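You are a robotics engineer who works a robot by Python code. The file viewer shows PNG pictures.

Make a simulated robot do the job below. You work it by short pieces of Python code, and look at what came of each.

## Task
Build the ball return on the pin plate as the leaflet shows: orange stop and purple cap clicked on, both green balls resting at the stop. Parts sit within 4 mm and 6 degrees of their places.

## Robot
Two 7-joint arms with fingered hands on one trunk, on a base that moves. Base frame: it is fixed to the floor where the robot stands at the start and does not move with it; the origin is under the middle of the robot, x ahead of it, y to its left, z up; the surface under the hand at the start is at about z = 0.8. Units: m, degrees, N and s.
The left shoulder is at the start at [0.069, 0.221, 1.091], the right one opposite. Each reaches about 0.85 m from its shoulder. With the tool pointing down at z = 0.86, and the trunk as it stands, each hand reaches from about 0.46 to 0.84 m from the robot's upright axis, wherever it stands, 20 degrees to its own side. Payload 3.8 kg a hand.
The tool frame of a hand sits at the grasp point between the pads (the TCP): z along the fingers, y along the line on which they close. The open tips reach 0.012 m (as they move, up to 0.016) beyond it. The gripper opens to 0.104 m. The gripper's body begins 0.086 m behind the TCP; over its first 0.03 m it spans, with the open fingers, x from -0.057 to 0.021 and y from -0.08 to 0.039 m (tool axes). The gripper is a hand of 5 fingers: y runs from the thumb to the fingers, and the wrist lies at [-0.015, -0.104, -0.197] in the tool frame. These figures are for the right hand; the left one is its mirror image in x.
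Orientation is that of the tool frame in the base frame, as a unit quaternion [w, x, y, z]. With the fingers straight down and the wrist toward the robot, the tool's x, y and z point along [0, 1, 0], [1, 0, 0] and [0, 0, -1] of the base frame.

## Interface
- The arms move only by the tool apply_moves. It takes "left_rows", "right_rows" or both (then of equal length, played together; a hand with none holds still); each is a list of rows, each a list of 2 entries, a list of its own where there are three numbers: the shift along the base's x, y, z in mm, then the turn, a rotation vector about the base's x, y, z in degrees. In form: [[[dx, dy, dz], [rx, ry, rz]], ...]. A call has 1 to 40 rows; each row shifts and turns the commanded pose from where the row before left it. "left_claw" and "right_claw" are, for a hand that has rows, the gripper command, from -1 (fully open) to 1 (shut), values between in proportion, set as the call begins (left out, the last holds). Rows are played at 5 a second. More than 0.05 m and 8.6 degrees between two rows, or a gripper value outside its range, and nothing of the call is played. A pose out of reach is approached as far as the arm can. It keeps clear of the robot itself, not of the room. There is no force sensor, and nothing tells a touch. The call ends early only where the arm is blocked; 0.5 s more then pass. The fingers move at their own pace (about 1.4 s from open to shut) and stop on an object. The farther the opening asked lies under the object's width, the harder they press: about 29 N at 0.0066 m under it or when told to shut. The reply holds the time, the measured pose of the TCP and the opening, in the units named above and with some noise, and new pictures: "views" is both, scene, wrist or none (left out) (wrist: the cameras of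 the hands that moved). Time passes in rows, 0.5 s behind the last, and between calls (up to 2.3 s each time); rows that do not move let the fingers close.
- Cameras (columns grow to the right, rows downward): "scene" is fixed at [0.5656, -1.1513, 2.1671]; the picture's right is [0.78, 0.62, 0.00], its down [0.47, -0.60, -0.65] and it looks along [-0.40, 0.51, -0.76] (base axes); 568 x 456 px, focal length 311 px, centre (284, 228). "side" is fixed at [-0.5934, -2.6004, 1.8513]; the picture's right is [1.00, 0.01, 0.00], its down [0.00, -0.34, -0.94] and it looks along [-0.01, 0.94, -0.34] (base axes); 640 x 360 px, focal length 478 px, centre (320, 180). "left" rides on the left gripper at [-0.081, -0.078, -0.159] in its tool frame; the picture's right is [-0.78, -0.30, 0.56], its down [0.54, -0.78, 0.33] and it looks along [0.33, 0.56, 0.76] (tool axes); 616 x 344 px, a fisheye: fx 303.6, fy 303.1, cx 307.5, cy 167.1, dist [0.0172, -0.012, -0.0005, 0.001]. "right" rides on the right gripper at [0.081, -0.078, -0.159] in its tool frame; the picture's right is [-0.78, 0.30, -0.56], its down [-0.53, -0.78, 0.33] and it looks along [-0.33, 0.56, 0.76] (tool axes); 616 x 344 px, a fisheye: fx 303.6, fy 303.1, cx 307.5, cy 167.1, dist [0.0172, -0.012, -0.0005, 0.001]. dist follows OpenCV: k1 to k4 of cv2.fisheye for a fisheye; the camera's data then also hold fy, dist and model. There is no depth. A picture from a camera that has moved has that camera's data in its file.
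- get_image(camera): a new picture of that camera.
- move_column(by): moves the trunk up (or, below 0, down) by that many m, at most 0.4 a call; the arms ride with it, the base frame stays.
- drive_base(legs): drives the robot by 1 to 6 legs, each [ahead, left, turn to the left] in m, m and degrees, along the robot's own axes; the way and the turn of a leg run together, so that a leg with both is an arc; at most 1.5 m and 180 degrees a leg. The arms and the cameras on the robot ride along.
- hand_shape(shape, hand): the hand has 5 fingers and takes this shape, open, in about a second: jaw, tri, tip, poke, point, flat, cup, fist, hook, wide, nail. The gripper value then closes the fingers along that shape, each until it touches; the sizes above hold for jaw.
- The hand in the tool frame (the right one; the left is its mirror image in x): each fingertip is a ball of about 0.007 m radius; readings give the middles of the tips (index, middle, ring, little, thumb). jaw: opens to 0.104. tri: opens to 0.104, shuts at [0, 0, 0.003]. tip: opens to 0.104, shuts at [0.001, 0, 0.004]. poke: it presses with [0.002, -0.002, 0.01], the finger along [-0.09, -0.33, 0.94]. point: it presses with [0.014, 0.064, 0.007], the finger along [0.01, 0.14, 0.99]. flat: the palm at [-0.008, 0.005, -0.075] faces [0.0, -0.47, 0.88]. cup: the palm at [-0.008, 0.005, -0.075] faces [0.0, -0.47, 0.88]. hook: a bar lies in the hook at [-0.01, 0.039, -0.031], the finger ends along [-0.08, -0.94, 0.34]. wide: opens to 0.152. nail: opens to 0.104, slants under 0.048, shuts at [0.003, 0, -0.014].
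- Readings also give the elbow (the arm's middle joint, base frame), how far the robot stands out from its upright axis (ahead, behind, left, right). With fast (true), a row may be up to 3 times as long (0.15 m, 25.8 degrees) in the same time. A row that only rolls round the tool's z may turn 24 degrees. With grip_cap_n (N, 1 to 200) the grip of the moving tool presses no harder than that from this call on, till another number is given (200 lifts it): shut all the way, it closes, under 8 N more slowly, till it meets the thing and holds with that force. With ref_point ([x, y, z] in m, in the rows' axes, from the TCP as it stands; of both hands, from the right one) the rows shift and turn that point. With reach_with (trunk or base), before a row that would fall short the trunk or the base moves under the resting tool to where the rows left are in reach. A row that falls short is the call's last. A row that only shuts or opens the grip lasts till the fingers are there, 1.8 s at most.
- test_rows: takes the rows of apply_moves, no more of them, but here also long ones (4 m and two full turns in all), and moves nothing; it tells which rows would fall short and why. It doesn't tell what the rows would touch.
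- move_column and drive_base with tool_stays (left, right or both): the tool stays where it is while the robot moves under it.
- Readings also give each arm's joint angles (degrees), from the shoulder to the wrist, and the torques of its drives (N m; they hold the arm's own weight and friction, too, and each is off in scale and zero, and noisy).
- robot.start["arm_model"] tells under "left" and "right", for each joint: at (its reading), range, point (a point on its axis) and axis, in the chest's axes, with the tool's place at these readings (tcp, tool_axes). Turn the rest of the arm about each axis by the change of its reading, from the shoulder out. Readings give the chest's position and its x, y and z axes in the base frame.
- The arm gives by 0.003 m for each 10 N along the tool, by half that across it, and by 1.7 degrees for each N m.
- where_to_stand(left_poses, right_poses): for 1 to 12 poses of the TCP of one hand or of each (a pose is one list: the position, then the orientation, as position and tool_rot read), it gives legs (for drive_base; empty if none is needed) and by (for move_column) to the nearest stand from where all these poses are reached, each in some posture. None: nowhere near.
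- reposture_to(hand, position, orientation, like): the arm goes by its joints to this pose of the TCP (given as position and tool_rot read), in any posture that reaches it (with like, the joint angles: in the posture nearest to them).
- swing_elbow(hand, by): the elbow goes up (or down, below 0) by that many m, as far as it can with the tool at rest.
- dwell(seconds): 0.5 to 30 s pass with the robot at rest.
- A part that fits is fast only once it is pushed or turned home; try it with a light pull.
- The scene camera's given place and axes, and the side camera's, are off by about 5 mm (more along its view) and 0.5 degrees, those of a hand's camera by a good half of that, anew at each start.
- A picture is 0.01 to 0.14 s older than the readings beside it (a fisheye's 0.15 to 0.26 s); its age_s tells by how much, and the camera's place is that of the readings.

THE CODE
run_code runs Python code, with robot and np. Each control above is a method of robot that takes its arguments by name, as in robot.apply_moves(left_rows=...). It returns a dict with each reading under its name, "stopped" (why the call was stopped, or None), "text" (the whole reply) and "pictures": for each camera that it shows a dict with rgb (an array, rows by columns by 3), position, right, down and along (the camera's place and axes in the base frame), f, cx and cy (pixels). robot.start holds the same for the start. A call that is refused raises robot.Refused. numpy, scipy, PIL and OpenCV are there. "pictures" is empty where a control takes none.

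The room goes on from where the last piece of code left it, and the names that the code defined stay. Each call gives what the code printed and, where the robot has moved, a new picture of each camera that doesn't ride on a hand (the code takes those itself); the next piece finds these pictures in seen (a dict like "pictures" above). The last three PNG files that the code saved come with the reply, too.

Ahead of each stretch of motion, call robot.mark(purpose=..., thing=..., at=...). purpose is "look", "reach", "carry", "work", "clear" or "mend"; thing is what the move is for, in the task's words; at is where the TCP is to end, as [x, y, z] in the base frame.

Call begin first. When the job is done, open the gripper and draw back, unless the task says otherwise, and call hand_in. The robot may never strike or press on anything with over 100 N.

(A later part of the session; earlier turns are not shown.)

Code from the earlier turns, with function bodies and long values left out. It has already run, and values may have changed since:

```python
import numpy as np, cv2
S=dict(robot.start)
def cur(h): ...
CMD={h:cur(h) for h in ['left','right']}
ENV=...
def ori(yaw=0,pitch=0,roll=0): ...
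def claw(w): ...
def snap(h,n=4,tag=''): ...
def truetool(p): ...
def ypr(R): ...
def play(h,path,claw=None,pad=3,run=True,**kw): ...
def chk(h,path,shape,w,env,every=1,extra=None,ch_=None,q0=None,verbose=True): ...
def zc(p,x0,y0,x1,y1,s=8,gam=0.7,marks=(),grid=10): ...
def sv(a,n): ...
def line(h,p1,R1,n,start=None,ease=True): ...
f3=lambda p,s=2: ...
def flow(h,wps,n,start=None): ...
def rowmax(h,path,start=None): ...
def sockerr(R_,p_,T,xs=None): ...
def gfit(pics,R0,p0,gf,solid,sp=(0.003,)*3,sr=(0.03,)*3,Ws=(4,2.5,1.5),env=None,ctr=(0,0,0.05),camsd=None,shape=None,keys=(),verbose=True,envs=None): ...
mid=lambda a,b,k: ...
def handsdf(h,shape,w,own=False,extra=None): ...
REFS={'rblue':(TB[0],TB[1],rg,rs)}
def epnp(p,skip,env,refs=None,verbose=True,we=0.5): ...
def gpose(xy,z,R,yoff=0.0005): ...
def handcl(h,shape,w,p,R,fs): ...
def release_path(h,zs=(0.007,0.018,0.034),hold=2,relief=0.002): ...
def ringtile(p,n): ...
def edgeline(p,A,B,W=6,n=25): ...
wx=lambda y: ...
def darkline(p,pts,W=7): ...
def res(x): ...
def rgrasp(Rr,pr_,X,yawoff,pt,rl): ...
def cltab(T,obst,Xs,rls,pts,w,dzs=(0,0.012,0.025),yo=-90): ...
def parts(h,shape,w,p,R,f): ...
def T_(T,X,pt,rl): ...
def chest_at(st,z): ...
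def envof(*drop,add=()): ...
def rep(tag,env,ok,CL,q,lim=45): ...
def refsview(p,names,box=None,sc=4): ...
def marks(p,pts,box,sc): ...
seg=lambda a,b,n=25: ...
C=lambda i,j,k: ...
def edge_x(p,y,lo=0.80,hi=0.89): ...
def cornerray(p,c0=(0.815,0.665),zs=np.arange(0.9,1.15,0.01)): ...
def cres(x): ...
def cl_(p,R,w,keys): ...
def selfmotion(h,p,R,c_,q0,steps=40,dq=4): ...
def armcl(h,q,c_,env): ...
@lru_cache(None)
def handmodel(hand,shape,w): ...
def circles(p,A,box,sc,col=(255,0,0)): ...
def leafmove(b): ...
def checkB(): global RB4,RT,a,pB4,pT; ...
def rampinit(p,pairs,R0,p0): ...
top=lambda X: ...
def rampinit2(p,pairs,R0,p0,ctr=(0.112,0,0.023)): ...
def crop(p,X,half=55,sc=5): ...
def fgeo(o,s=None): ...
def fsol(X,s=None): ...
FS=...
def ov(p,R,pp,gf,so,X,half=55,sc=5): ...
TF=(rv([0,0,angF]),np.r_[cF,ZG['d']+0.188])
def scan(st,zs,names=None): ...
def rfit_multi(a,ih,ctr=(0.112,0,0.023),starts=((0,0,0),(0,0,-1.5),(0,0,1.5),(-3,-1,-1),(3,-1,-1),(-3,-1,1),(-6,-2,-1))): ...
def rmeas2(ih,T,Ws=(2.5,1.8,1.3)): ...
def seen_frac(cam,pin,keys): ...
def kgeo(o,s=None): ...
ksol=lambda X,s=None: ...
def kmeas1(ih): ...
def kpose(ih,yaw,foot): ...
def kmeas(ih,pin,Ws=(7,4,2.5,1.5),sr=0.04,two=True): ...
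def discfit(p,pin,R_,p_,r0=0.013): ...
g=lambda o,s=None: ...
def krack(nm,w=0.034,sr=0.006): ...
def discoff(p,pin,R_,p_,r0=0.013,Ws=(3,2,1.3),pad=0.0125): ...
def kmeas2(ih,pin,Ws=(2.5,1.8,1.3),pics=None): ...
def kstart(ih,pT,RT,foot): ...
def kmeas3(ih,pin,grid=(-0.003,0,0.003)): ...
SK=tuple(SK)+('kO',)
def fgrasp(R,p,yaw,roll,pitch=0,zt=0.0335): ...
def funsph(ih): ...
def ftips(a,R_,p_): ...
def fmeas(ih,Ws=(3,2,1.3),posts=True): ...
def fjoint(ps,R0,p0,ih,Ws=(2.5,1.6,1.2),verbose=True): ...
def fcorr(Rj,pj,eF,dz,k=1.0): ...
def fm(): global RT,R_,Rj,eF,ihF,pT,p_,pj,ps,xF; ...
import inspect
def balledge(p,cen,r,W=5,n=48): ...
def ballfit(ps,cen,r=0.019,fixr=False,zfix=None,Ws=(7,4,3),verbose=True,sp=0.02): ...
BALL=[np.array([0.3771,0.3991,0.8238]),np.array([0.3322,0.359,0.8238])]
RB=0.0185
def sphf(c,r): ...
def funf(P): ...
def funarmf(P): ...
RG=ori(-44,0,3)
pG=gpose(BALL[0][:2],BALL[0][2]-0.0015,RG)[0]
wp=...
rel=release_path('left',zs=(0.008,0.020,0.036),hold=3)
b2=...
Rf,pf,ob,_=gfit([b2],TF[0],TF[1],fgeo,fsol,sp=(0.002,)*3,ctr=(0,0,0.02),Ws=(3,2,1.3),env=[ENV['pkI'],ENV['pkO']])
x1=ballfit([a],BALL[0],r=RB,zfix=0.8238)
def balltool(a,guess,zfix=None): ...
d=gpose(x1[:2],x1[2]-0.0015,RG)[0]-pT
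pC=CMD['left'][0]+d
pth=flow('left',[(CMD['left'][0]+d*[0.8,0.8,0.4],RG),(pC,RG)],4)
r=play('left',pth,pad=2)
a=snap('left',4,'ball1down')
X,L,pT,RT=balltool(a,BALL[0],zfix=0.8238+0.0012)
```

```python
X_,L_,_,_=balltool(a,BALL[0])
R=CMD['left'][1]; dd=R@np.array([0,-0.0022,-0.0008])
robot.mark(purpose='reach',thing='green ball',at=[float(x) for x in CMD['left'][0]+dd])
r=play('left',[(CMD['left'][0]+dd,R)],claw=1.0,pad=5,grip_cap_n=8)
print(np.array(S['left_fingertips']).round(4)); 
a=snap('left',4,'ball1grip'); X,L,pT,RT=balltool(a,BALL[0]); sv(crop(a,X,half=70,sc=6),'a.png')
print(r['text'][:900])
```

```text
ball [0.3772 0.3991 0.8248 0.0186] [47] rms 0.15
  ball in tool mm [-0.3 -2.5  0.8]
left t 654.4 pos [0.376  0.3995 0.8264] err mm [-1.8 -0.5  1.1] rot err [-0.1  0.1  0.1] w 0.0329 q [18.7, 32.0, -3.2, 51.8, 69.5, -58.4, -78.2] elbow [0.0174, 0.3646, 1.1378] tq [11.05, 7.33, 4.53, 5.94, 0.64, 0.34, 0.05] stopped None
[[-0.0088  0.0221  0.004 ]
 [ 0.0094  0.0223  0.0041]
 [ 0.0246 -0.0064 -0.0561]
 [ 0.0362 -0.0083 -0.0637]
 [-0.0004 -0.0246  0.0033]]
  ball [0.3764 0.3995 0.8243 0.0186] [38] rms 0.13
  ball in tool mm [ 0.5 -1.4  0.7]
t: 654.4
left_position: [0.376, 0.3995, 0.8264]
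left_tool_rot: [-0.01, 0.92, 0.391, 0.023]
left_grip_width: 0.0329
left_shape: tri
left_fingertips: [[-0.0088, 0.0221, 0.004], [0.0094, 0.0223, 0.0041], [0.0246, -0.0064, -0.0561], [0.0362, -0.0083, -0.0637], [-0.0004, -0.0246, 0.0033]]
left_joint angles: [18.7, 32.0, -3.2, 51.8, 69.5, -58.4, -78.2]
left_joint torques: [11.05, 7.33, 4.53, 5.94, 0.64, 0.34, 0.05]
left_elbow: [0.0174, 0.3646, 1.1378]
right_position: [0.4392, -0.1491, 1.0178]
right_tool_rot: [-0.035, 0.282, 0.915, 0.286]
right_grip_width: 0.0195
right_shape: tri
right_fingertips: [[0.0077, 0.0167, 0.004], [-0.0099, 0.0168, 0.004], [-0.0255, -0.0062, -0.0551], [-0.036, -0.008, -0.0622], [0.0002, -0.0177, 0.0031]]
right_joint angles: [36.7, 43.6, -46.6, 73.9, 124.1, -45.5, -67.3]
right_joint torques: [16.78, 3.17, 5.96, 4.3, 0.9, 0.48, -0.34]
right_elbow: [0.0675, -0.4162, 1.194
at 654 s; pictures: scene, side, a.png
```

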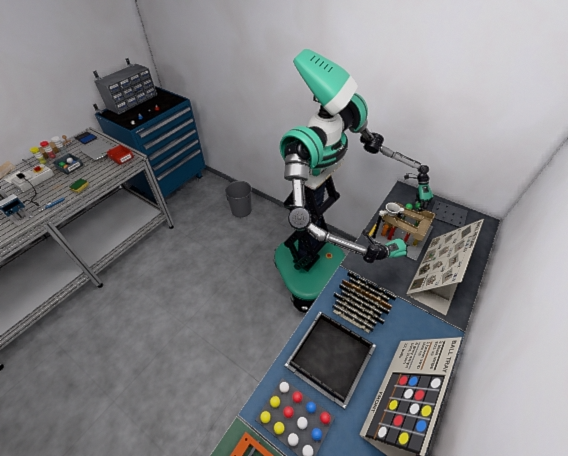

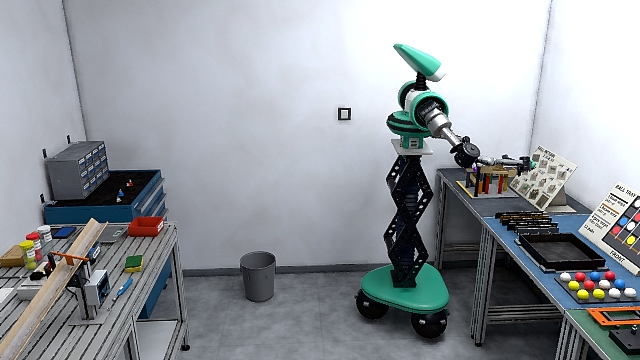

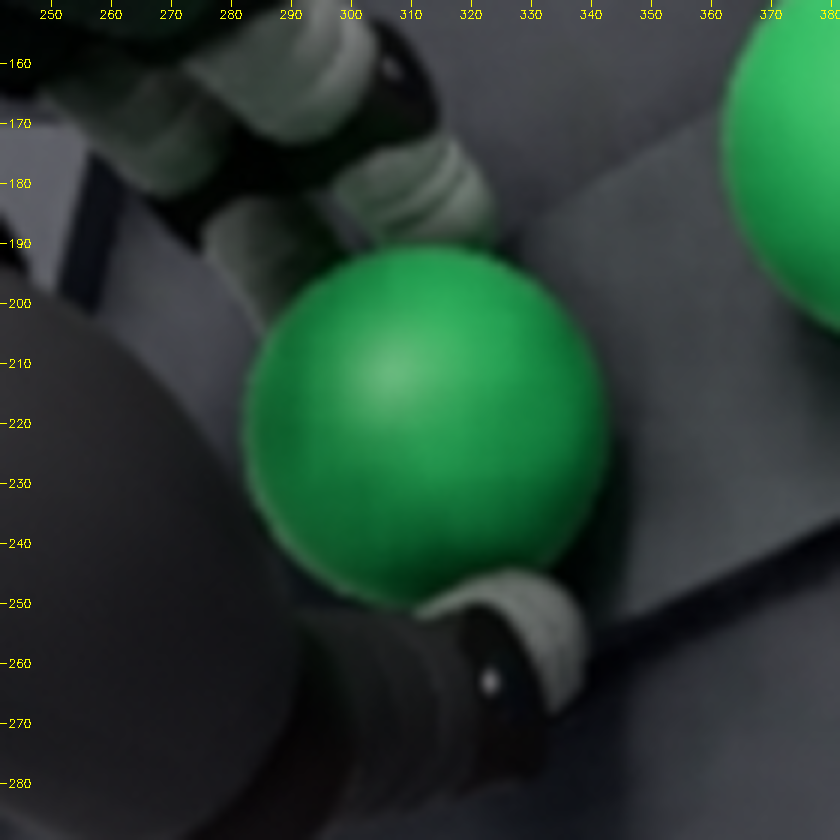

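```python
LB=L.copy(); RD=ori(-44,0,-3); cD=np.array([0.3088,0.0658,1.056])
def carrypath(LB,n=21):
    p0,R0_=CMD['left']; pD=cD-RD@LB+[0.0,0.0012,0.0]
    wp=[(p0+[0,0,0.04],R0_),(np.r_[p0[:2]+[-0.004,-0.016],0.945],mid(R0_,RD,0.15)),(np.array([(p0[0]+0.309)/2,0.255,1.048]),mid(R0_,RD,0.55)),(np.array([0.315,0.115,1.083]),RD),(pD+[0.0005,0.006,0.014],RD),(pD,RD)]
    return flow('left',wp,n),pD
pth,pD=carrypath(LB); print(rowmax('left',pth))
envC=envof('bench','ball1',add=('rack','plate'))
ok,CL,q=chk('left',pth,'tri',0.033,envC,extra=np.array([[*LB,RB]]),every=2); rep('carry',envC,ok,CL,q)
t=play('left',pth,run=False)['text']; print(t[:80])
if ok and CL.min()>0.008 and t.startswith('every'):
    robot.mark(purpose='carry',thing='green ball',at=[float(x) for x in pD])
    r=play('left',pth,pad=2)
    a=snap('left',4,'ball1over'); b=snap('right',4,'ball1over'); sv(f3(a),'a.png'); sv(zc(b,35,0,185,130,7,gam=1.0),'b.png')
    print(np.array(S['left_fingertips']).round(4))
```

```text
(np.float64(0.0348), np.float64(0.6))
0 True [ 18.  33.  -3.  54.  69. -59. -76.] [0.3778 0.4    0.8351] {'ball2': 25}
2 True [ 15.  35.  -2.  62.  69. -62. -71.] [0.3778 0.4    0.8671] {}
4 True [ 13.  38.  -1.  73.  68. -66. -62.] [0.3762 0.3936 0.9135] {}
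6 True [ 11.  41.   0.  83.  68. -70. -54.] [0.3719 0.3763 0.9602] {}
8 True [  8.  42.   1.  95.  66. -74. -43.] [0.3617 0.3342 1.0034] {}
10 True [  8.  41.  -1. 106.  63. -77. -31.] [0.3482 0.2765 1.0385] {}
12 True [ 10.  39.  -6. 114.  59. -80. -21.] [0.3358 0.2213 1.0608] {}
14 True [ 13.  36. -11. 119.  54. -83. -13.] [0.3239 0.1663 1.077 ] {}
16 True [ 16.  32. -18. 121.  49. -85.  -6.] [0.3154 0.1177 1.083 ] {}
18 True [ 18.  28. -24. 121.  44. -85.  -3.] [0.3105 0.0774 1.0745] {'funnel': 26}
20 True [ 17.  27. -26. 120.  41. -82.  -3.] [0.3095 0.0657 1.0568] {'funnel': 12}
carry True [ 17.  27. -26. 120.  41. -82.  -3.] m24 {'funnel': 12, 'funarm': 31, 'ball2': 25}
every row is in reach
left fingertips at the last pose, as now bent (base frame)
left t 659.2 pos [0.3092 0.0647 1.0584] err mm [-0.3 -1.   1.6] rot err [0.  0.  0.3] w 0.0305 q [16.4, 26.0, -25.2, 120.0, 40.6, -83.0, -2.8] elbow [0.0086, 0.3275, 1.1127] tq [10.12, 0.43, 5.17, 7.22, 0.23, 0.92, 0.12] stopped None
[[-0.0082  0.0211  0.0035]
 [ 0.009   0.0214  0.0044]
 [ 0.0252 -0.005  -0.0645]
 [ 0.0365 -0.0055 -0.07  ]
 [-0.0001 -0.0251  0.0028]]
at 659 s; pictures: scene, side, a.png, b.png
```

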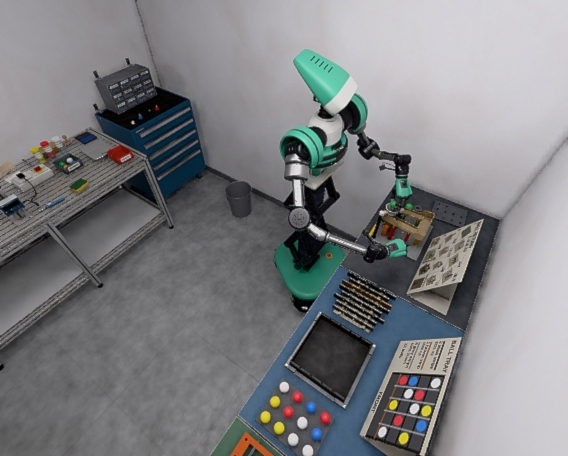

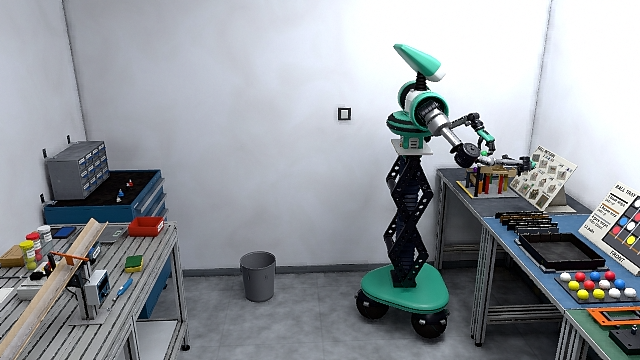

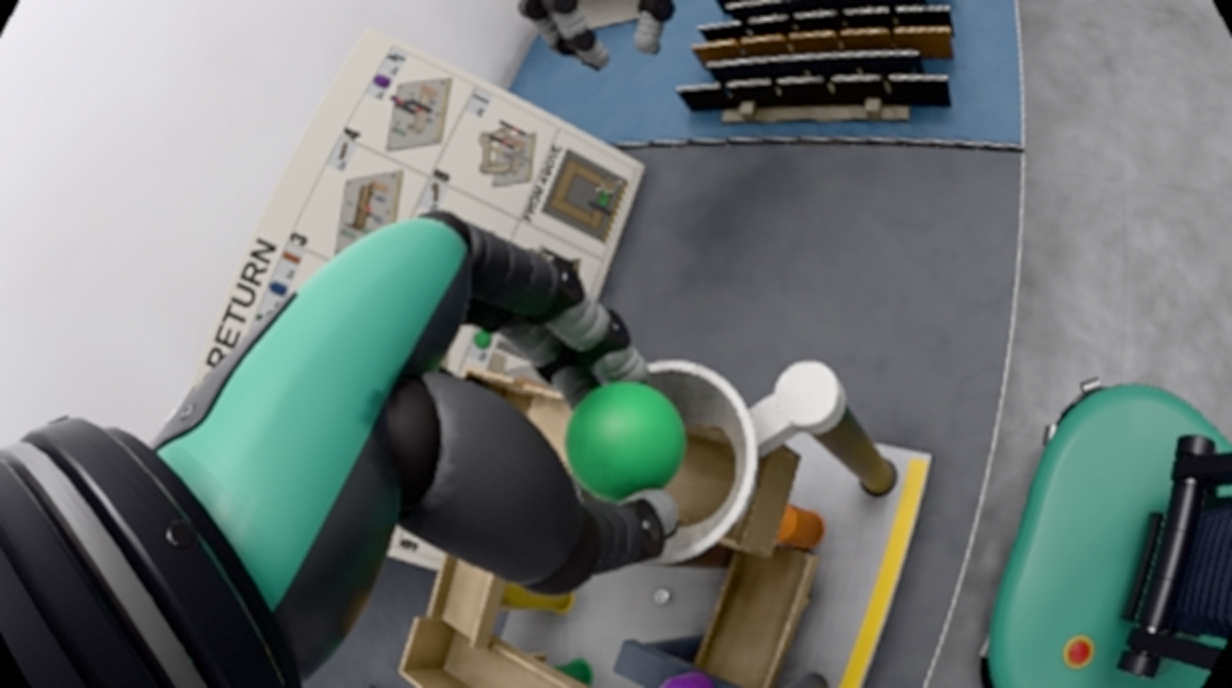

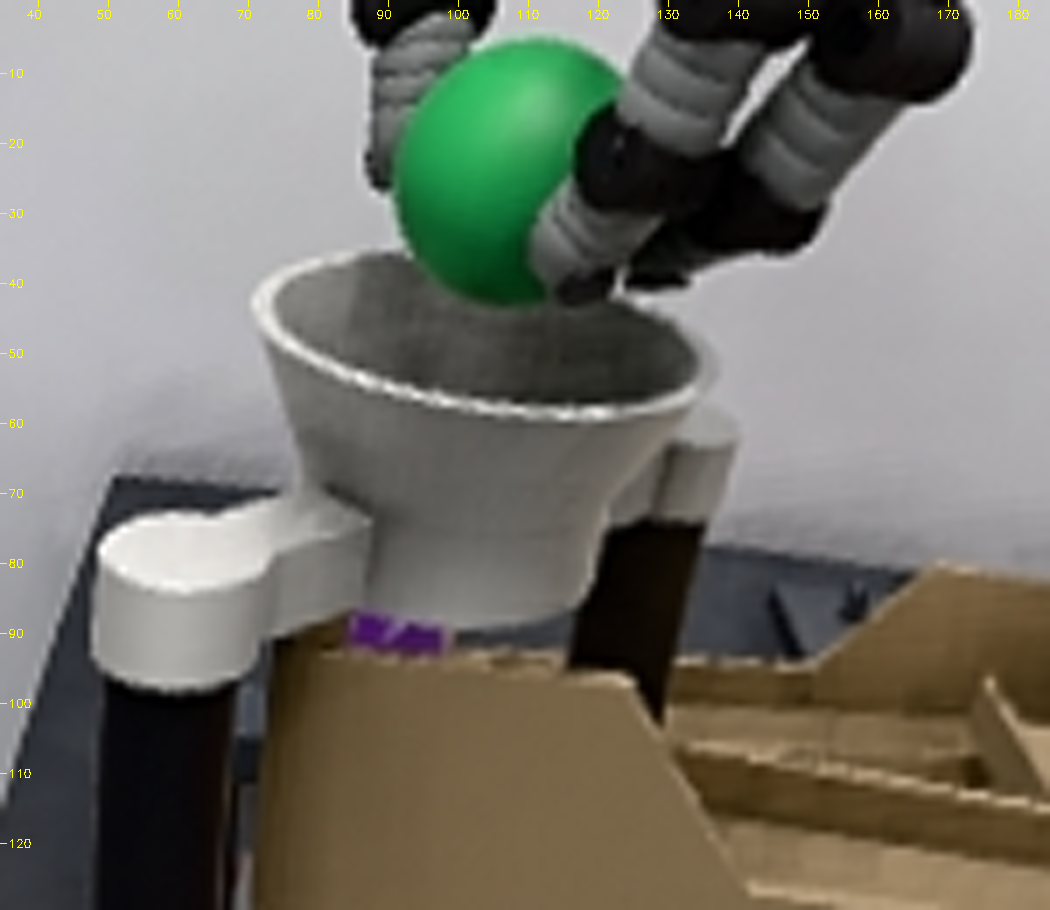

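```python
REFS['funnel']=(TF[0],TF[1],fgeo,fsol)
def overfunnel(a,b):
    g=cur('left')[0]+cur('left')[1]@LB
    for p in (a,b):
        p['dp']=np.zeros(6); epnp(p,SK,[sphf(g,RB+0.002)]+([handsdf('left','tri',0.033)] if p is b else []),refs={k:v for k,v in REFS.items() if k!='funnel'})
    X=ballfit([a,b],g,r=RB,fixr=True)[:3]; Xl=ballfit([a],g,r=RB+0.0001,fixr=True)[:3]
    Rf,pf,ob,_=gfit([a,b],TF[0],TF[1],fgeo,fsol,sp=(0.002,)*3,ctr=(0,0,0.02),Ws=(3,2,1.3),envs=[[ENV['pkI'],ENV['pkO'],sphf(g,RB+0.002)],[ENV['pkI'],ENV['pkO'],sphf(g,RB+0.002),handsdf('left','tri',0.033)]])
    sockerr(Rf,pf,TF,xs=(-FS['d'],FS['d'])); c=pf+Rf@[0,0,0.02]
    print('ball - funnel axis mm',((X-c)*1000).round(1),((Xl-c)*1000).round(1)); pT,RT=truetool(a)[:2]; print('in tool',((X-pT)@RT*1000).round(1),'true-cmd',((pT-CMD['left'][0])*1000).round(1))
    return X,c,pT,RT
X,c,pT,RT=overfunnel(a,b)
for dz in (0.006,0.008,0.010,0.012):
    print(dz,[round(handcl('left','tri',w,pT+np.r_[(c-X)[:2],-dz],RT,[ENV['funnel']])*1000,1) for w in (0.033,0.042,0.05)])
```

```text
epnp left [] [73, 58, 72, 20, 70, 50, 33, 97] [ 0.36 -1.24 -0.77 -0.03  0.07 -0.01] res 0.48
   epnp right [] [136, 10, 123, 55, 61, 48, 185, 226, 52, 110] [ 0.95  1.48 -0.23  0.01  0.09 -0.03] res 0.42
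  ball [0.3094 0.0646 1.0575 0.0185] [40, 20] rms 0.27
  ball [0.3101 0.0646 1.0569 0.0186] [42] rms 0.19
  fit n [122, 193] rms 0.62 d mm [ 0.5 -0.1  0.4] deg [0.22 0.42 1.22] sd [0.1 0.1 0.1] [0.16 0.17 0.17] []
  socket errors mm [[1.3, -0.8, 0.5], [-0.5, 0.7, 0.3]] rot deg (base) [0.22 0.42 1.22]
ball - funnel axis mm [-0.1 -1.5 39.6] [ 0.5 -1.6 39. ]
in tool [ 0.5 -1.4  0.8] true-cmd [ 0.7 -2.4  1.6]
0.006 [np.float64(7.9), np.float64(6.6), np.float64(6.4)]
0.008 [np.float64(6.1), np.float64(4.7), np.float64(4.4)]
0.01 [np.float64(4.3), np.float64(2.7), np.float64(2.4)]
0.012 [np.float64(2.7), np.float64(0.8), np.float64(0.4)]
at 659 s; pictures: none, as the robot has not moved
```

```python
p1=CMD['left'][0]+np.array([0.0,0.0018,-0.008])
robot.mark(purpose='carry',thing='green ball',at=[float(x) for x in p1])
r=play('left',line('left',p1,RD,2),pad=1)
print(S['left_grip_width'])
robot.mark(purpose='clear',thing='green ball',at=[float(x) for x in p1+[0.002,0.01,0.026]])
W=[]
if not r['stopped']:
    r=play('left',[(p1,RD)]*2+[(p1+[0,0,0.008],RD),(p1+[0.001,0.004,0.020],RD)],claw=claw(0.06),pad=0)
    for i in range(4):
        g_=robot.get_image(camera='right'); W.append((g_.get('t'),g_['pictures']['right']))
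    l_=robot.get_image(camera='left')['pictures']['left']
    print([w[0] for w in W])
    ims=[zc(w[1],20,20,280,260,2,gam=1.0,grid=0) for w in W]
    sv(np.vstack([np.hstack(ims[:2]),np.hstack(ims[2:])]),'a.png'); sv(f3(l_),'b.png')
```

```text
left t 660.0 pos [0.309  0.0676 1.0487] err mm [-0.5  0.1 -0.1] rot err [0.  0.  0.1] w 0.0305 q [15.4, 26.4, -25.2, 119.5, 40.4, -81.6, -3.5] elbow [0.0071, 0.332, 1.1115] tq [10.02, 0.67, 4.86, 7.1, 0.15, 0.9, 0.03] stopped None
0.0305
left t 662.2 pos [0.3113 0.0705 1.068 ] err mm [ 0.8 -1.  -0.8] rot err [-0.  -0.1  0.1] w 0.0623 q [17.4, 26.6, -24.1, 120.6, 42.0, -84.3, -2.7] elbow [0.0134, 0.3308, 1.113] tq [11.3, 0.6, 4.94, 6.16, 0.27, 0.84, 0.09] stopped None
[None, None, None, None]
at 663 s; pictures: scene, side, a.png, b.png
```

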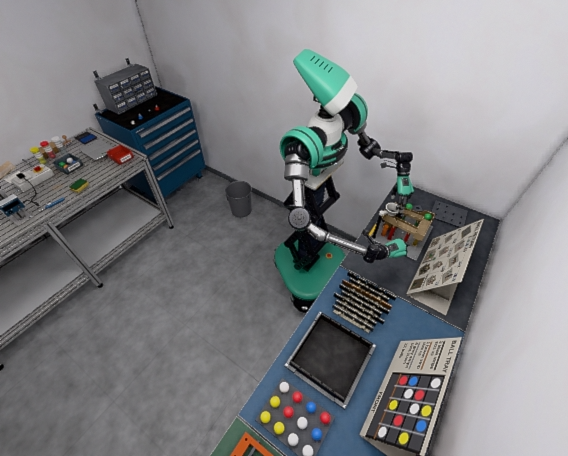

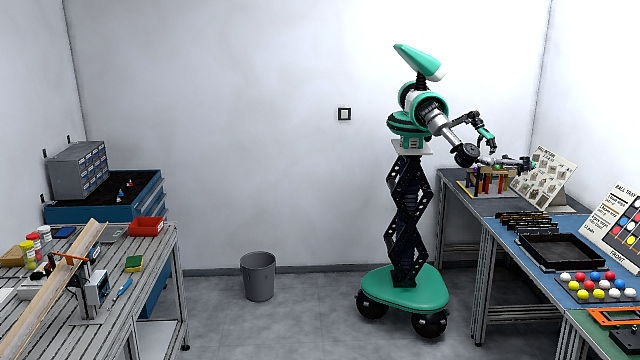

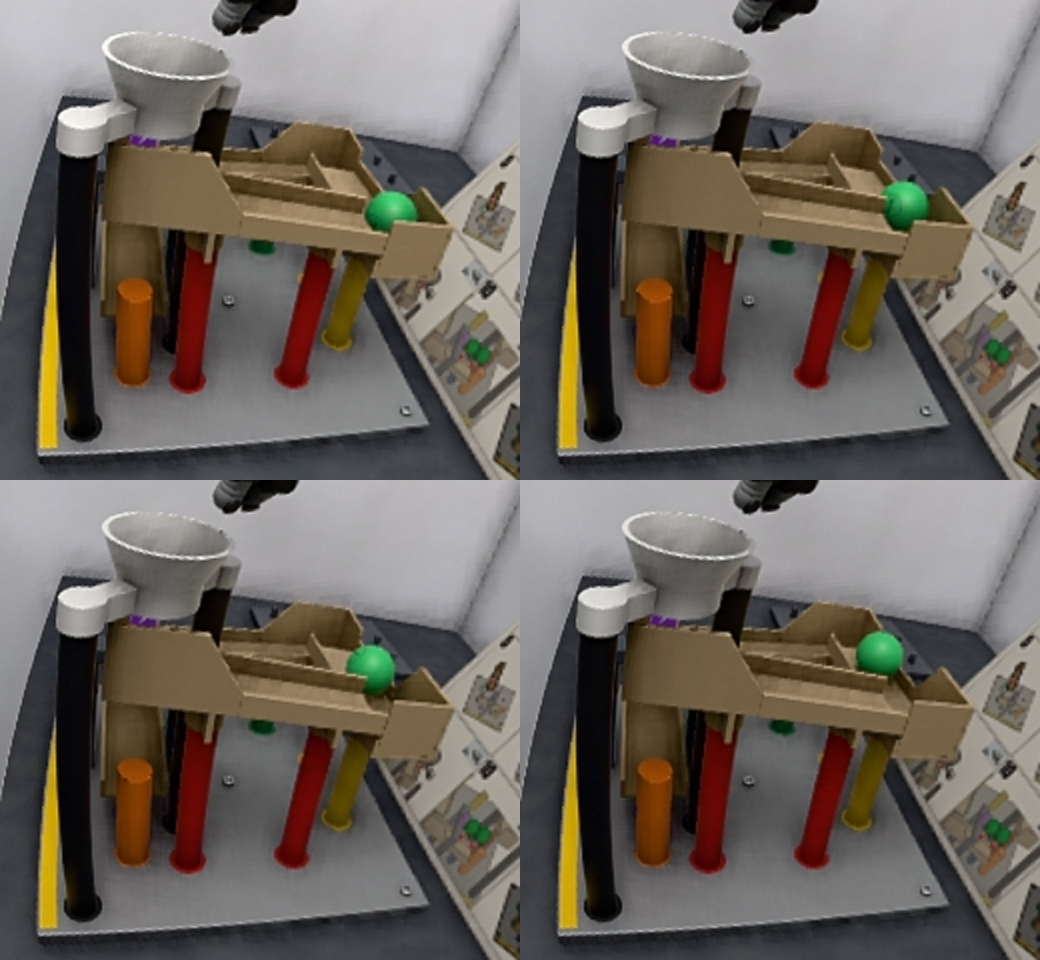

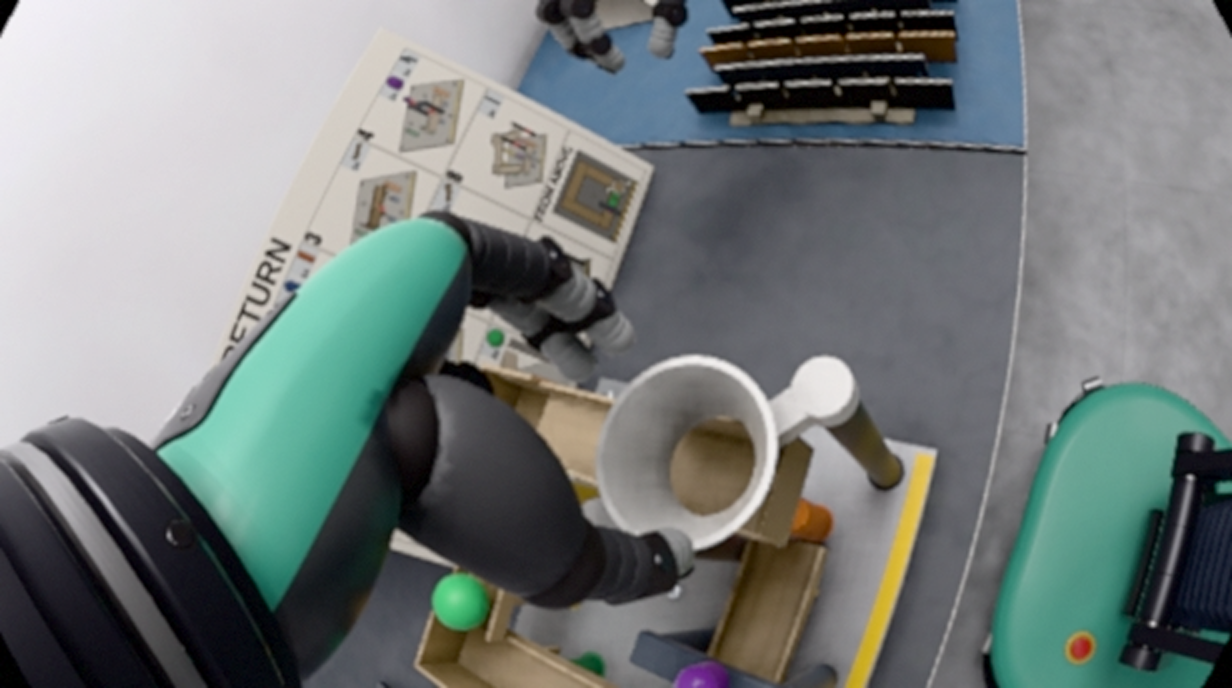

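```python
envD=envof('bench','ball1',add=('rack','plate'))
RG=ori(-48,0,2); pG=gpose(BALL[1][:2],BALL[1][2]-0.0015,RG,yoff=-0.001)[0]+[0.002,0,0]
R0_=CMD['left'][1]
wp=[(np.array([0.313,0.115,1.083]),R0_),(np.array([0.321,0.25,1.05]),mid(R0_,RG,0.4)),(np.array([0.330,0.350,0.95]),mid(R0_,RG,0.85)),(pG+[0,0,0.032],RG)]
pth=flow('left',wp,16); print(rowmax('left',pth))
ok,CL,q2=chk('left',pth,'tri',0.06,envD,every=2); rep('go',envD,ok,CL,q2)
t=play('left',pth,run=False)['text']; print(t[:25])
if ok and CL.min()>0.015 and t.startswith('every'):
    robot.mark(purpose='reach',thing='green ball',at=[float(x) for x in pG])
    r=play('left',pth,pad=2)
    a=snap('left',4,'ball2hover'); b=snap('right',4,'ball1rest'); sv(f3(a),'a.png'); sv(zc(b,20,20,280,260,4,gam=0.8),'b.png')
```

```text
(np.float64(0.0355), np.float64(5.0))
0 True [ 17.  28. -22. 121.  44. -85.  -4.] [0.3113 0.0859 1.0749] {'funnel': 29}
2 True [ 15.  33. -15. 121.  52. -85. -10.] [0.314  0.1315 1.0825] {}
4 True [ 13.  38.  -9. 115.  64. -85. -25.] [0.3171 0.1876 1.0728] {}
6 True [ 12.  42.  -5. 106.  73. -86. -43.] [0.3206 0.2448 1.0522] {}
8 True [ 14.  44.  -5.  93.  79. -89. -63.] [0.3248 0.3021 1.0179] {}
10 True [ 20.  43.  -9.  77.  80. -91. -83.] [0.3288 0.3441 0.9679] {}
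12 True [ 24.  40. -14.  63.  78. -90. -96.] [0.3318 0.3547 0.9166] {}
14 True [  29.   36.  -18.   50.   75.  -88. -106.] [0.3337 0.3577 0.8715] {'rgreen': 27}
15 True [  31.   34.  -19.   46.   74.  -87. -110.] [0.3343 0.3579 0.858 ] {'ball2': 22, 'rgreen': 22}
go True [  31.   34.  -19.   46.   74.  -87. -110.] m27 {'funnel': 29, 'ball2': 22, 'rblue': 31, 'rgreen': 22, 'plate': 41}
every row is in reach
lef
left t 668.6 pos [0.3342 0.3561 0.858 ] err mm [-0.1 -1.8  0. ] rot err [-0.2  0.1 -0.1] w 0.0621 q [31.0, 34.2, -18.2, 45.2, 73.9, -87.5, -110.0] elbow [0.0608, 0.3704, 1.1634] tq [12.44, 6.91, 4.26, 5.68, 0.69, -0.14, 0.13] stopped None
at 669 s; pictures: scene, side, a.png, b.png
```

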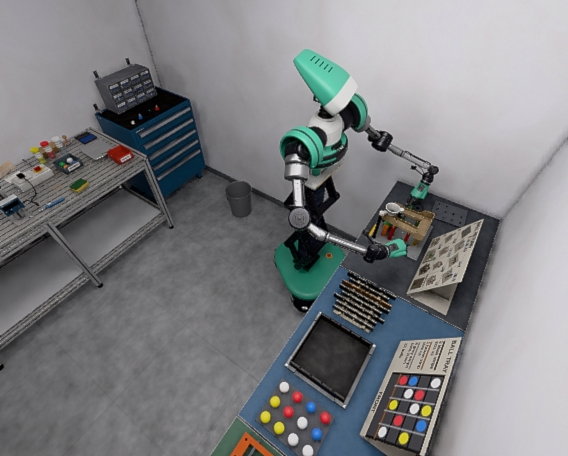

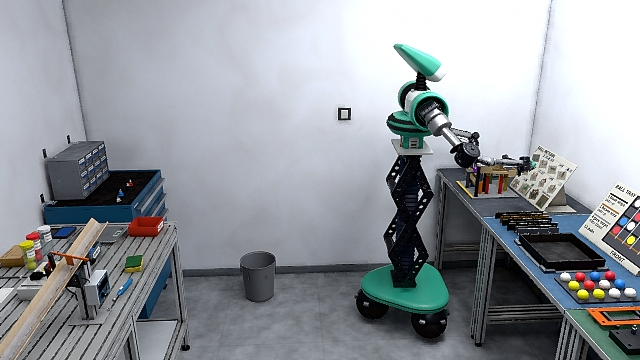

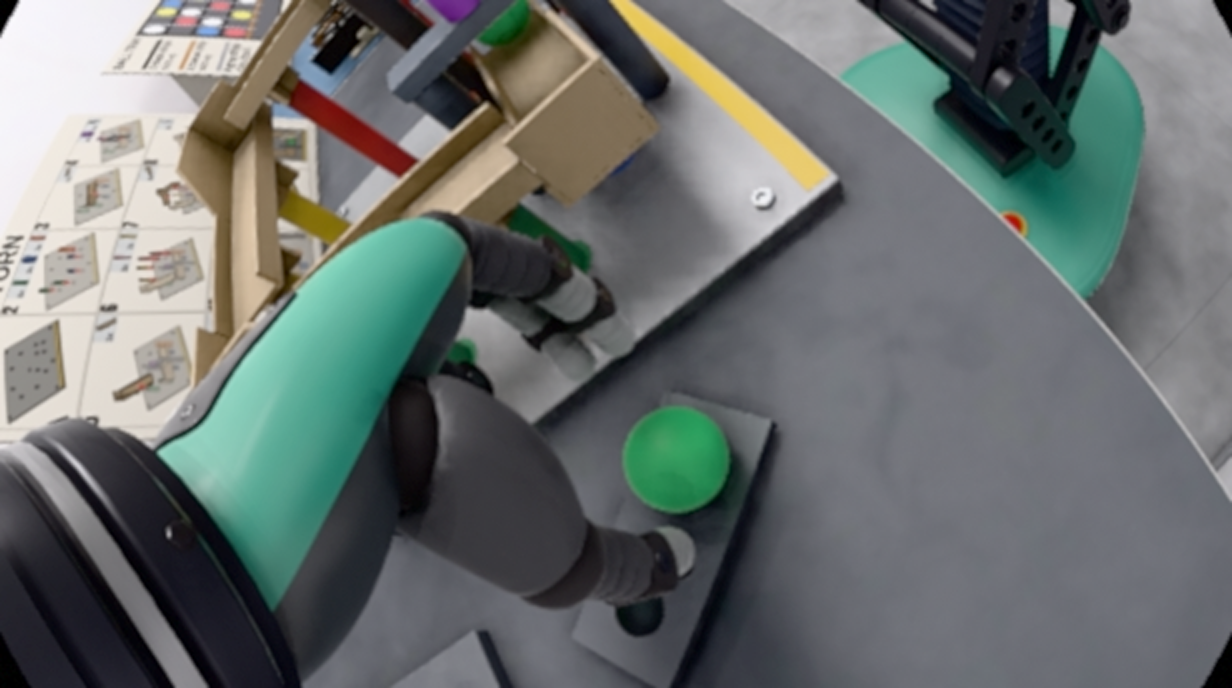

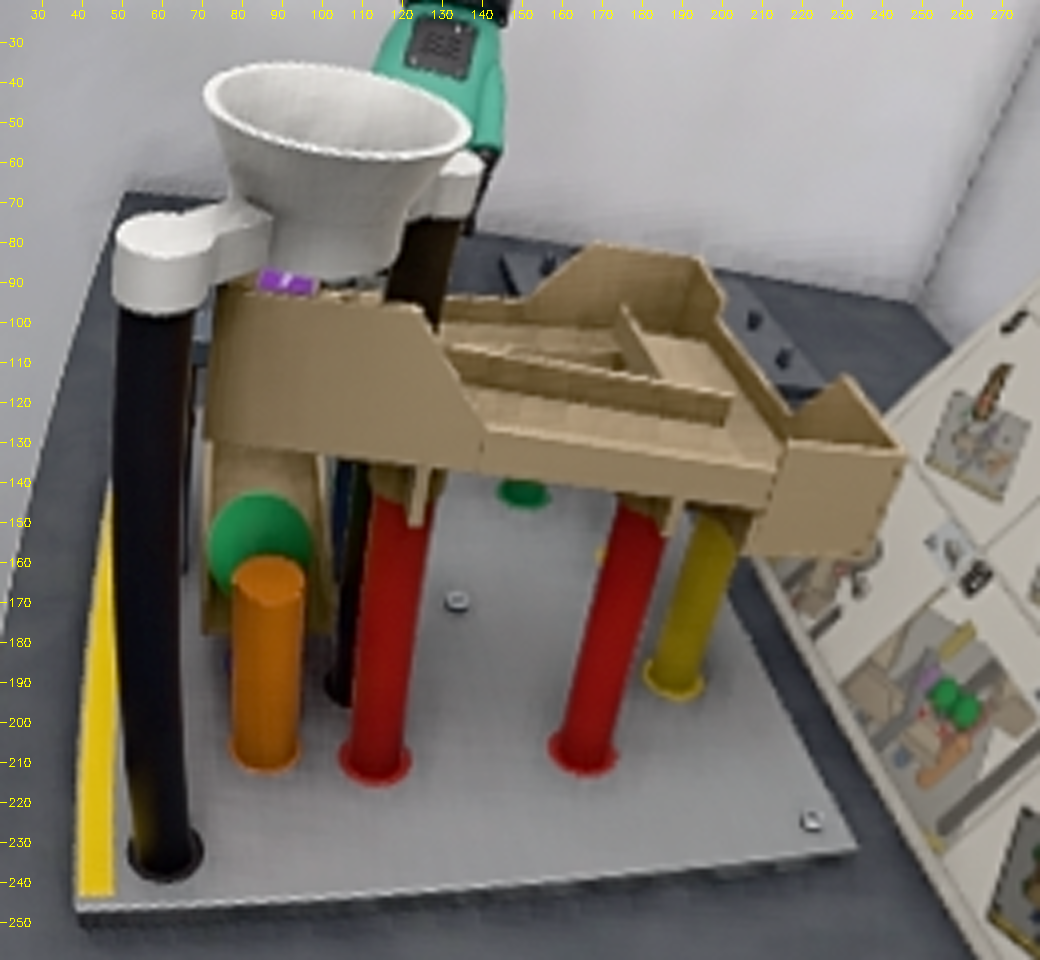

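```python
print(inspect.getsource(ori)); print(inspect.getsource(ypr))
import types
mine={'W','L','X','c','d','R','RG','RB','LB','cD','pD','RD','BALL','a','b','r','t','q','x1','x2','dd','wp','rel','off','cand','ids','ims','p1','pC','pG','Rf','pf','ob','envB','envC','envD','sphf','funf','g_','l_','X_','L_','R0_','c_','sc_','b2'}
import dis
def gl(co):
    s={i.argval for i in dis.get_instructions(co) if i.opname=='LOAD_GLOBAL'}
    for k in co.co_consts:
        if isinstance(k,types.CodeType): s|=gl(k)
    return s
for n,f in list(globals().items()):
    f=getattr(f,'__wrapped__',f)
    if isinstance(f,types.FunctionType) and f.__globals__ is globals():
        u=gl(f.__code__)&mine
        if u: print(n,u)
for n,f in ENV.items():
    u=gl(f.__code__)&mine
    if u: print('ENV',n,u)
```

```text
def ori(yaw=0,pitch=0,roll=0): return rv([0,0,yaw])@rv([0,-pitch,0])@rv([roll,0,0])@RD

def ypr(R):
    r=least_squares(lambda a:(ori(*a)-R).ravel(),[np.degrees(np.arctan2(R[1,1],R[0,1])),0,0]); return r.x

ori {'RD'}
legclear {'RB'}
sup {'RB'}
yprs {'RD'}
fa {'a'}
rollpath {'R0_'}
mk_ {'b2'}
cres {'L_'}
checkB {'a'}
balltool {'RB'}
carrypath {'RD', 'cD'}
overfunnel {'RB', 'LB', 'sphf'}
at 669 s; pictures: none, as the robot has not moved
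```

```python
RDROP=RD.copy(); RD=np.array([[0,1,0],[1,0,0],[0,0,-1.]]); print(ypr(RDROP),ypr(CMD['left'][1]),ypr(CMD['right'][1]))
a['dp']=np.zeros(6); epnp(a,SK,[ENV['ball2']])
x2=ballfit([a],BALL[1],r=RB,zfix=0.8238); x2s=ballfit([a],BALL[1],r=RB+0.0001,fixr=True)
pT,RT=truetool(a)[:2]; print('true-read',((pT-cur('left')[0])*1000).round(1),'true-cmd',((pT-CMD['left'][0])*1000).round(1))
RG=CMD['left'][1]
for xx in (x2,x2s): print('hand to grasp mm',((gpose(xx[:2],xx[2]-0.002,RG,yoff=-0.001)[0]-pT)*1000).round(1))
pG=gpose(x2[:2],x2[2]-0.002,RG,yoff=-0.001)[0]
ok,CL,q2=chk('left',line('left',pG,RG,4),'tri',0.06,envD); rep('down',envD,ok,CL,q2)
```

```text
[-44.   0.  -3.] [-91.9826  -1.3892  -1.561 ] [51.5123 30.181  15.1259]
   epnp left [] [163, 99, 162, 60, 26, 228, 92, 17] [-0.58  1.24 -0.23  0.1   0.04  0.1 ] res 0.46
  ball [0.3328 0.3608 0.8238 0.0187] [48] rms 0.07
  ball [0.3325 0.3611 0.8245 0.0186] [48] rms 0.07
true-read [-0.9  2.7 -0.3] true-cmd [-1.   0.9 -0.3]
hand to grasp mm [ -0.4   1.  -32.2]
hand to grasp mm [ -0.7   1.3 -31.5]
0 True [  31.   34.  -19.   44.   74.  -87. -111.] [0.334  0.3583 0.8515] {'ball2': 19, 'rgreen': 21}
1 True [  33.   33.  -19.   40.   73.  -86. -113.] [0.3335 0.3588 0.8417] {'ball2': 14, 'rgreen': 21, 'plate': 28}
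2 True [  34.   31.  -20.   36.   73.  -85. -115.] [0.3331 0.3594 0.8319] {'ball2': 12, 'rgreen': 21, 'plate': 22}
3 True [  35.   31.  -20.   33.   72.  -84. -117.] [0.3328 0.3598 0.8255] {'ball2': 11, 'rblue': 30, 'rgreen': 23, 'plate': 18}
down True [  35.   31.  -20.   33.   72.  -84. -117.] m30 {'ball2': 11, 'rblue': 30, 'rgreen': 21, 'plate': 18}
at 669 s; pictures: none, as the robot has not moved
```

```python
dlt=np.array([-0.0005,0.0013,-0.0318]); pC=CMD['left'][0]+dlt
robot.mark(purpose='reach',thing='green ball',at=[float(x) for x in pC])
r=play('left',flow('left',[(CMD['left'][0]+dlt*[0.8,0.8,0.4],RG),(pC,RG)],4),pad=2)
a=snap('left',4,'ball2down'); X,L,pT,RT=balltool(a,BALL[1])
e=L-np.array([0.0003,-0.001,0.0015]); print('err',e*1000)
if not r['stopped'] and np.abs(e).max()<0.004:
    dd=RG@e; dd=dd if np.linalg.norm(dd)>0.001 else dd*0
    r=play('left',[(CMD['left'][0]+dd,RG)],claw=1.0,pad=5,grip_cap_n=8)
    print(np.array(S['left_fingertips']).round(4))
    a=snap('left',4,'ball2grip'); X,L,pT,RT=balltool(a,BALL[1])
sv(f3(a),'a.png')
```

```text
left t 669.9 pos [0.3333 0.3582 0.8295] err mm [-0.5 -1.   3.3] rot err [-0.2  0.1 -0.1] w 0.0621 q [35.3, 30.8, -19.6, 33.4, 72.3, -84.4, -116.7] elbow [0.0804, 0.3521, 1.1678] tq [12.84, 6.58, 3.86, 6.08, 0.71, -0.17, 0.12] stopped None
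  ball [0.3326 0.3603 0.8257 0.0186] [47] rms 0.11
  ball in tool mm [-0.2 -1.2  2.6]
err [-0.4506 -0.1677  1.118 ]
left t 671.6 pos [0.3337 0.358  0.8264] err mm [ 0.4 -1.4  1.3] rot err [-0.2  0.1 -0.1] w 0.0308 q [35.3, 30.6, -19.6, 32.9, 72.2, -84.1, -117.0] elbow [0.0804, 0.3521, 1.1678] tq [13.73, 5.53, 3.47, 5.28, 0.69, -0.23, 0.02] stopped None
[[-0.0088  0.0201  0.0043]
 [ 0.0083  0.0214  0.0033]
 [ 0.0255 -0.0072 -0.0581]
 [ 0.0349 -0.008  -0.0635]
 [ 0.0004 -0.0258  0.0035]]
  ball [0.3327 0.3628 0.8245 0.0186] [39] rms 0.23
  ball in tool mm [ 0.8 -3.1  1.2]
at 672 s; pictures: scene, side, a.png
```

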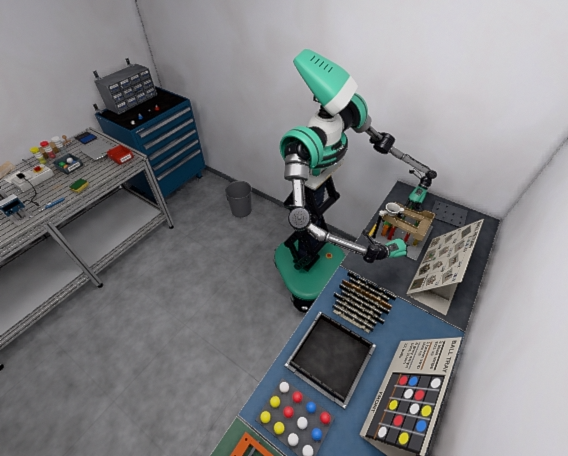

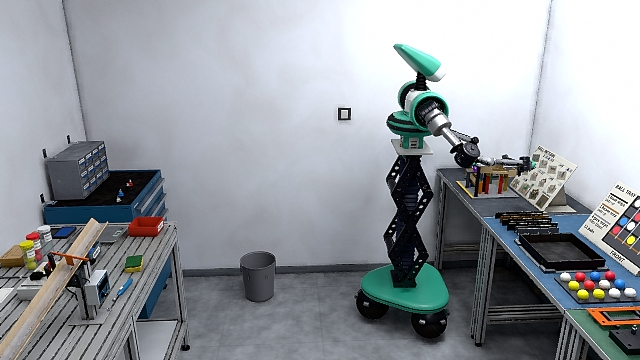

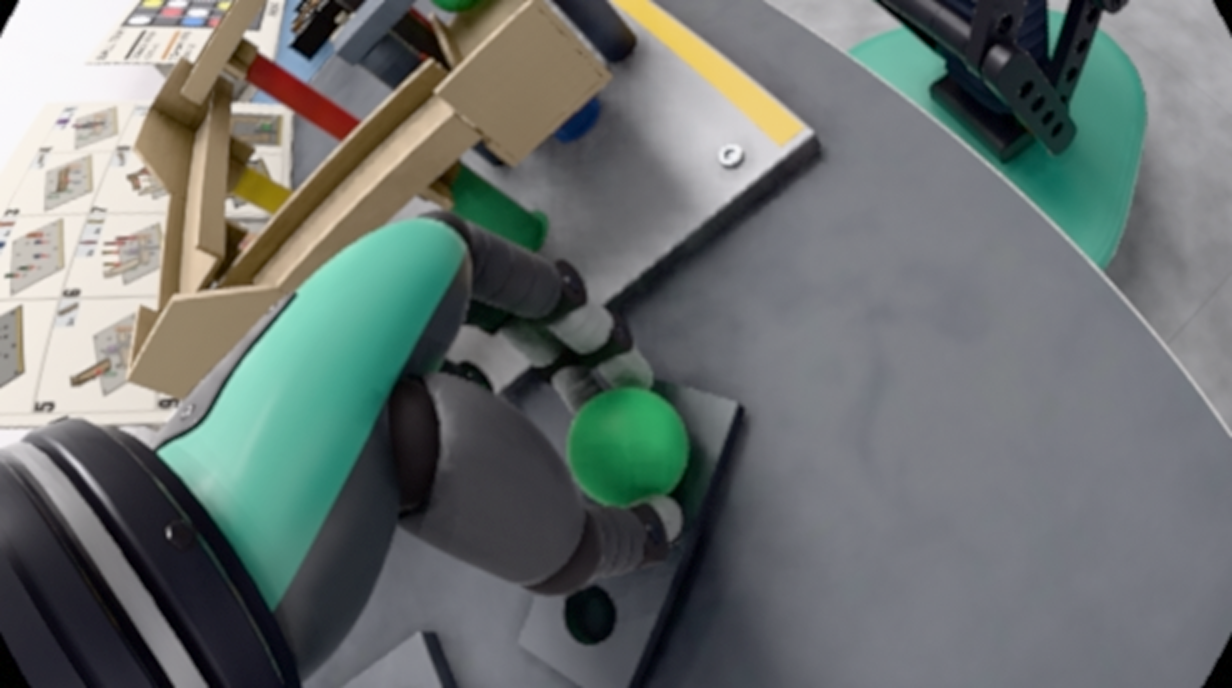

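```python
LB=L.copy(); RDROP=ori(-50,0,-4); cD=np.array([0.3093,0.066,1.054])
p0,R0_=CMD['left']; pD=cD-RDROP@LB+[-0.0005,0.002,0.0]
wp=[(p0+[0,0.001,0.04],R0_),(np.r_[p0[:2]+[-0.002,-0.006],0.95],mid(R0_,RDROP,0.2)),(np.array([0.322,0.25,1.05]),mid(R0_,RDROP,0.65)),(np.array([0.312,0.118,1.083]),mid(R0_,RDROP,0.95)),(pD+[0.0005,0.006,0.015],RDROP),(pD,RDROP)]
pth=flow('left',wp,21); print(rowmax('left',pth),ypr(RDROP))
envC=envof('bench','ball1','ball2',add=('rack','plate'))
ok,CL,q=chk('left',pth,'tri',0.033,envC,extra=np.array([[*LB,RB]]),every=2); rep('carry',envC,ok,CL,q)
t=play('left',pth,run=False)['text']; print(t[:25])
if ok and CL.min()>0.008 and t.startswith('every'):
    robot.mark(purpose='carry',thing='green ball',at=[float(x) for x in pD])
    r=play('left',pth,pad=2)
    a=snap('left',4,'ball2over'); b=snap('right',4,'ball2over'); sv(f3(a),'a.png'); sv(zc(b,20,0,280,260,4,gam=0.8),'b.png')
    print(np.array(S['left_fingertips']).round(4))
    X,c,pT,RT=overfunnel(a,b)
    for dz in (0.004,0.006,0.008,0.010):
        print(dz,[round(handcl('left','tri',w,pT+np.r_[(c-X)[:2],-dz],RT,[ENV['funnel']])*1000,1) for w in (0.033,0.042,0.05,0.06)])
```

```text
(np.float64(0.0306), np.float64(3.6)) [-50.  -0.  -4.]
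0 True [  33.   32.  -19.   38.   73.  -85. -114.] [0.3333 0.3599 0.8366] {'rgreen': 23}
2 True [  29.   36.  -17.   50.   74.  -89. -107.] [0.3333 0.3604 0.8717] {}
4 True [ 25.  40. -13.  62.  77. -91. -96.] [0.3325 0.3579 0.9158] {}
6 True [ 21.  43.  -9.  74.  79. -91. -85.] [0.3308 0.3507 0.9603] {}
8 True [ 16.  44.  -6.  87.  80. -90. -70.] [0.3278 0.3202 1.0034] {}
10 True [ 14.  43.  -5.  99.  77. -88. -53.] [0.3237 0.2712 1.0393] {}
12 True [ 14.  41.  -7. 108.  72. -86. -38.] [0.3195 0.2216 1.0615] {}
14 True [ 16.  37. -12. 115.  65. -86. -25.] [0.3149 0.168  1.0773] {}
16 True [ 18.  33. -18. 118.  57. -85. -14.] [0.312  0.1193 1.083 ] {}
18 True [ 20.  29. -23. 118.  50. -84.  -9.] [0.311  0.0779 1.0745] {'funnel': 25}
20 True [ 18.  28. -26. 117.  47. -82.  -8.] [0.3103 0.0651 1.0552] {'funnel': 10, 'funarm': 29}
carry True [ 18.  28. -26. 117.  47. -82.  -8.] m26 {'funnel': 10, 'funarm': 29, 'rblue': 32, 'rgreen': 23, 'plate': 36}
every row is in reach
lef
left t 676.6 pos [0.3101 0.0633 1.0559] err mm [-0.2 -1.8  0.7] rot err [ 0.1 -0.2  0.1] w 0.0294 q [18.5, 27.6, -25.8, 117.4, 46.9, -82.0, -8.1] elbow [0.0182, 0.3369, 1.1225] tq [10.51, 0.21, 5.24, 6.84, 0.15, 0.73, 0.17] stopped None
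[[-0.0088  0.0201  0.0043]
 [ 0.0083  0.0214  0.0033]
 [ 0.0254 -0.0053 -0.0655]
 [ 0.0365 -0.005  -0.0711]
 [ 0.0004 -0.0258  0.0035]]
   epnp left [] [89, 48, 17, 39, 84, 36, 56, 98] [-0.12 -0.35 -0.94  0.16  0.24  0.12] res 0.43
   epnp right [] [136, 9, 123, 55, 60, 48, 185, 220, 53, 112] [ 0.83  1.59 -0.1   0.01  0.11 -0.  ] res 0.42
  ball [0.309  0.0646 1.0546 0.0185] [31, 22] rms 0.27
  ball [0.3094 0.0647 1.0544 0.0186] [36] rms 0.19
  fit n [118, 189] rms 0.60 d mm [ 0.4 -0.4  0.3] deg [-0.17  0.2   1.13] sd [0.1 0.1 0.1] [0.16 0.17 0.17] []
  socket errors mm [[1.1, -1.2, 0.6], [-0.5, 0.2, 0.1]] rot deg (base) [-0.17  0.2   1.13]
ball - funnel axis mm [-0.4 -1.2 36.8] [-0.  -1.2 36.6]
in tool [ 1.1 -1.9  2.1] true-cmd [-0.7 -2.6  1.5]
0.004 [np.float64(8.0), np.float64(6.8), np.float64(6.6), np.float64(7.8)]
0.006 [np.float64(6.2), np.float64(4.8), np.float64(4.7), np.float64(5.9)]
0.008 [np.float64(4.4), np.float64(2.9), np.float64(2.7), np.float64(4.1)]
0.01 [np.float64(2.7), np.float64(0.9), np.float64(0.7), np.float64(2.1)]
at 677 s; pictures: scene, side, a.png, b.png
```

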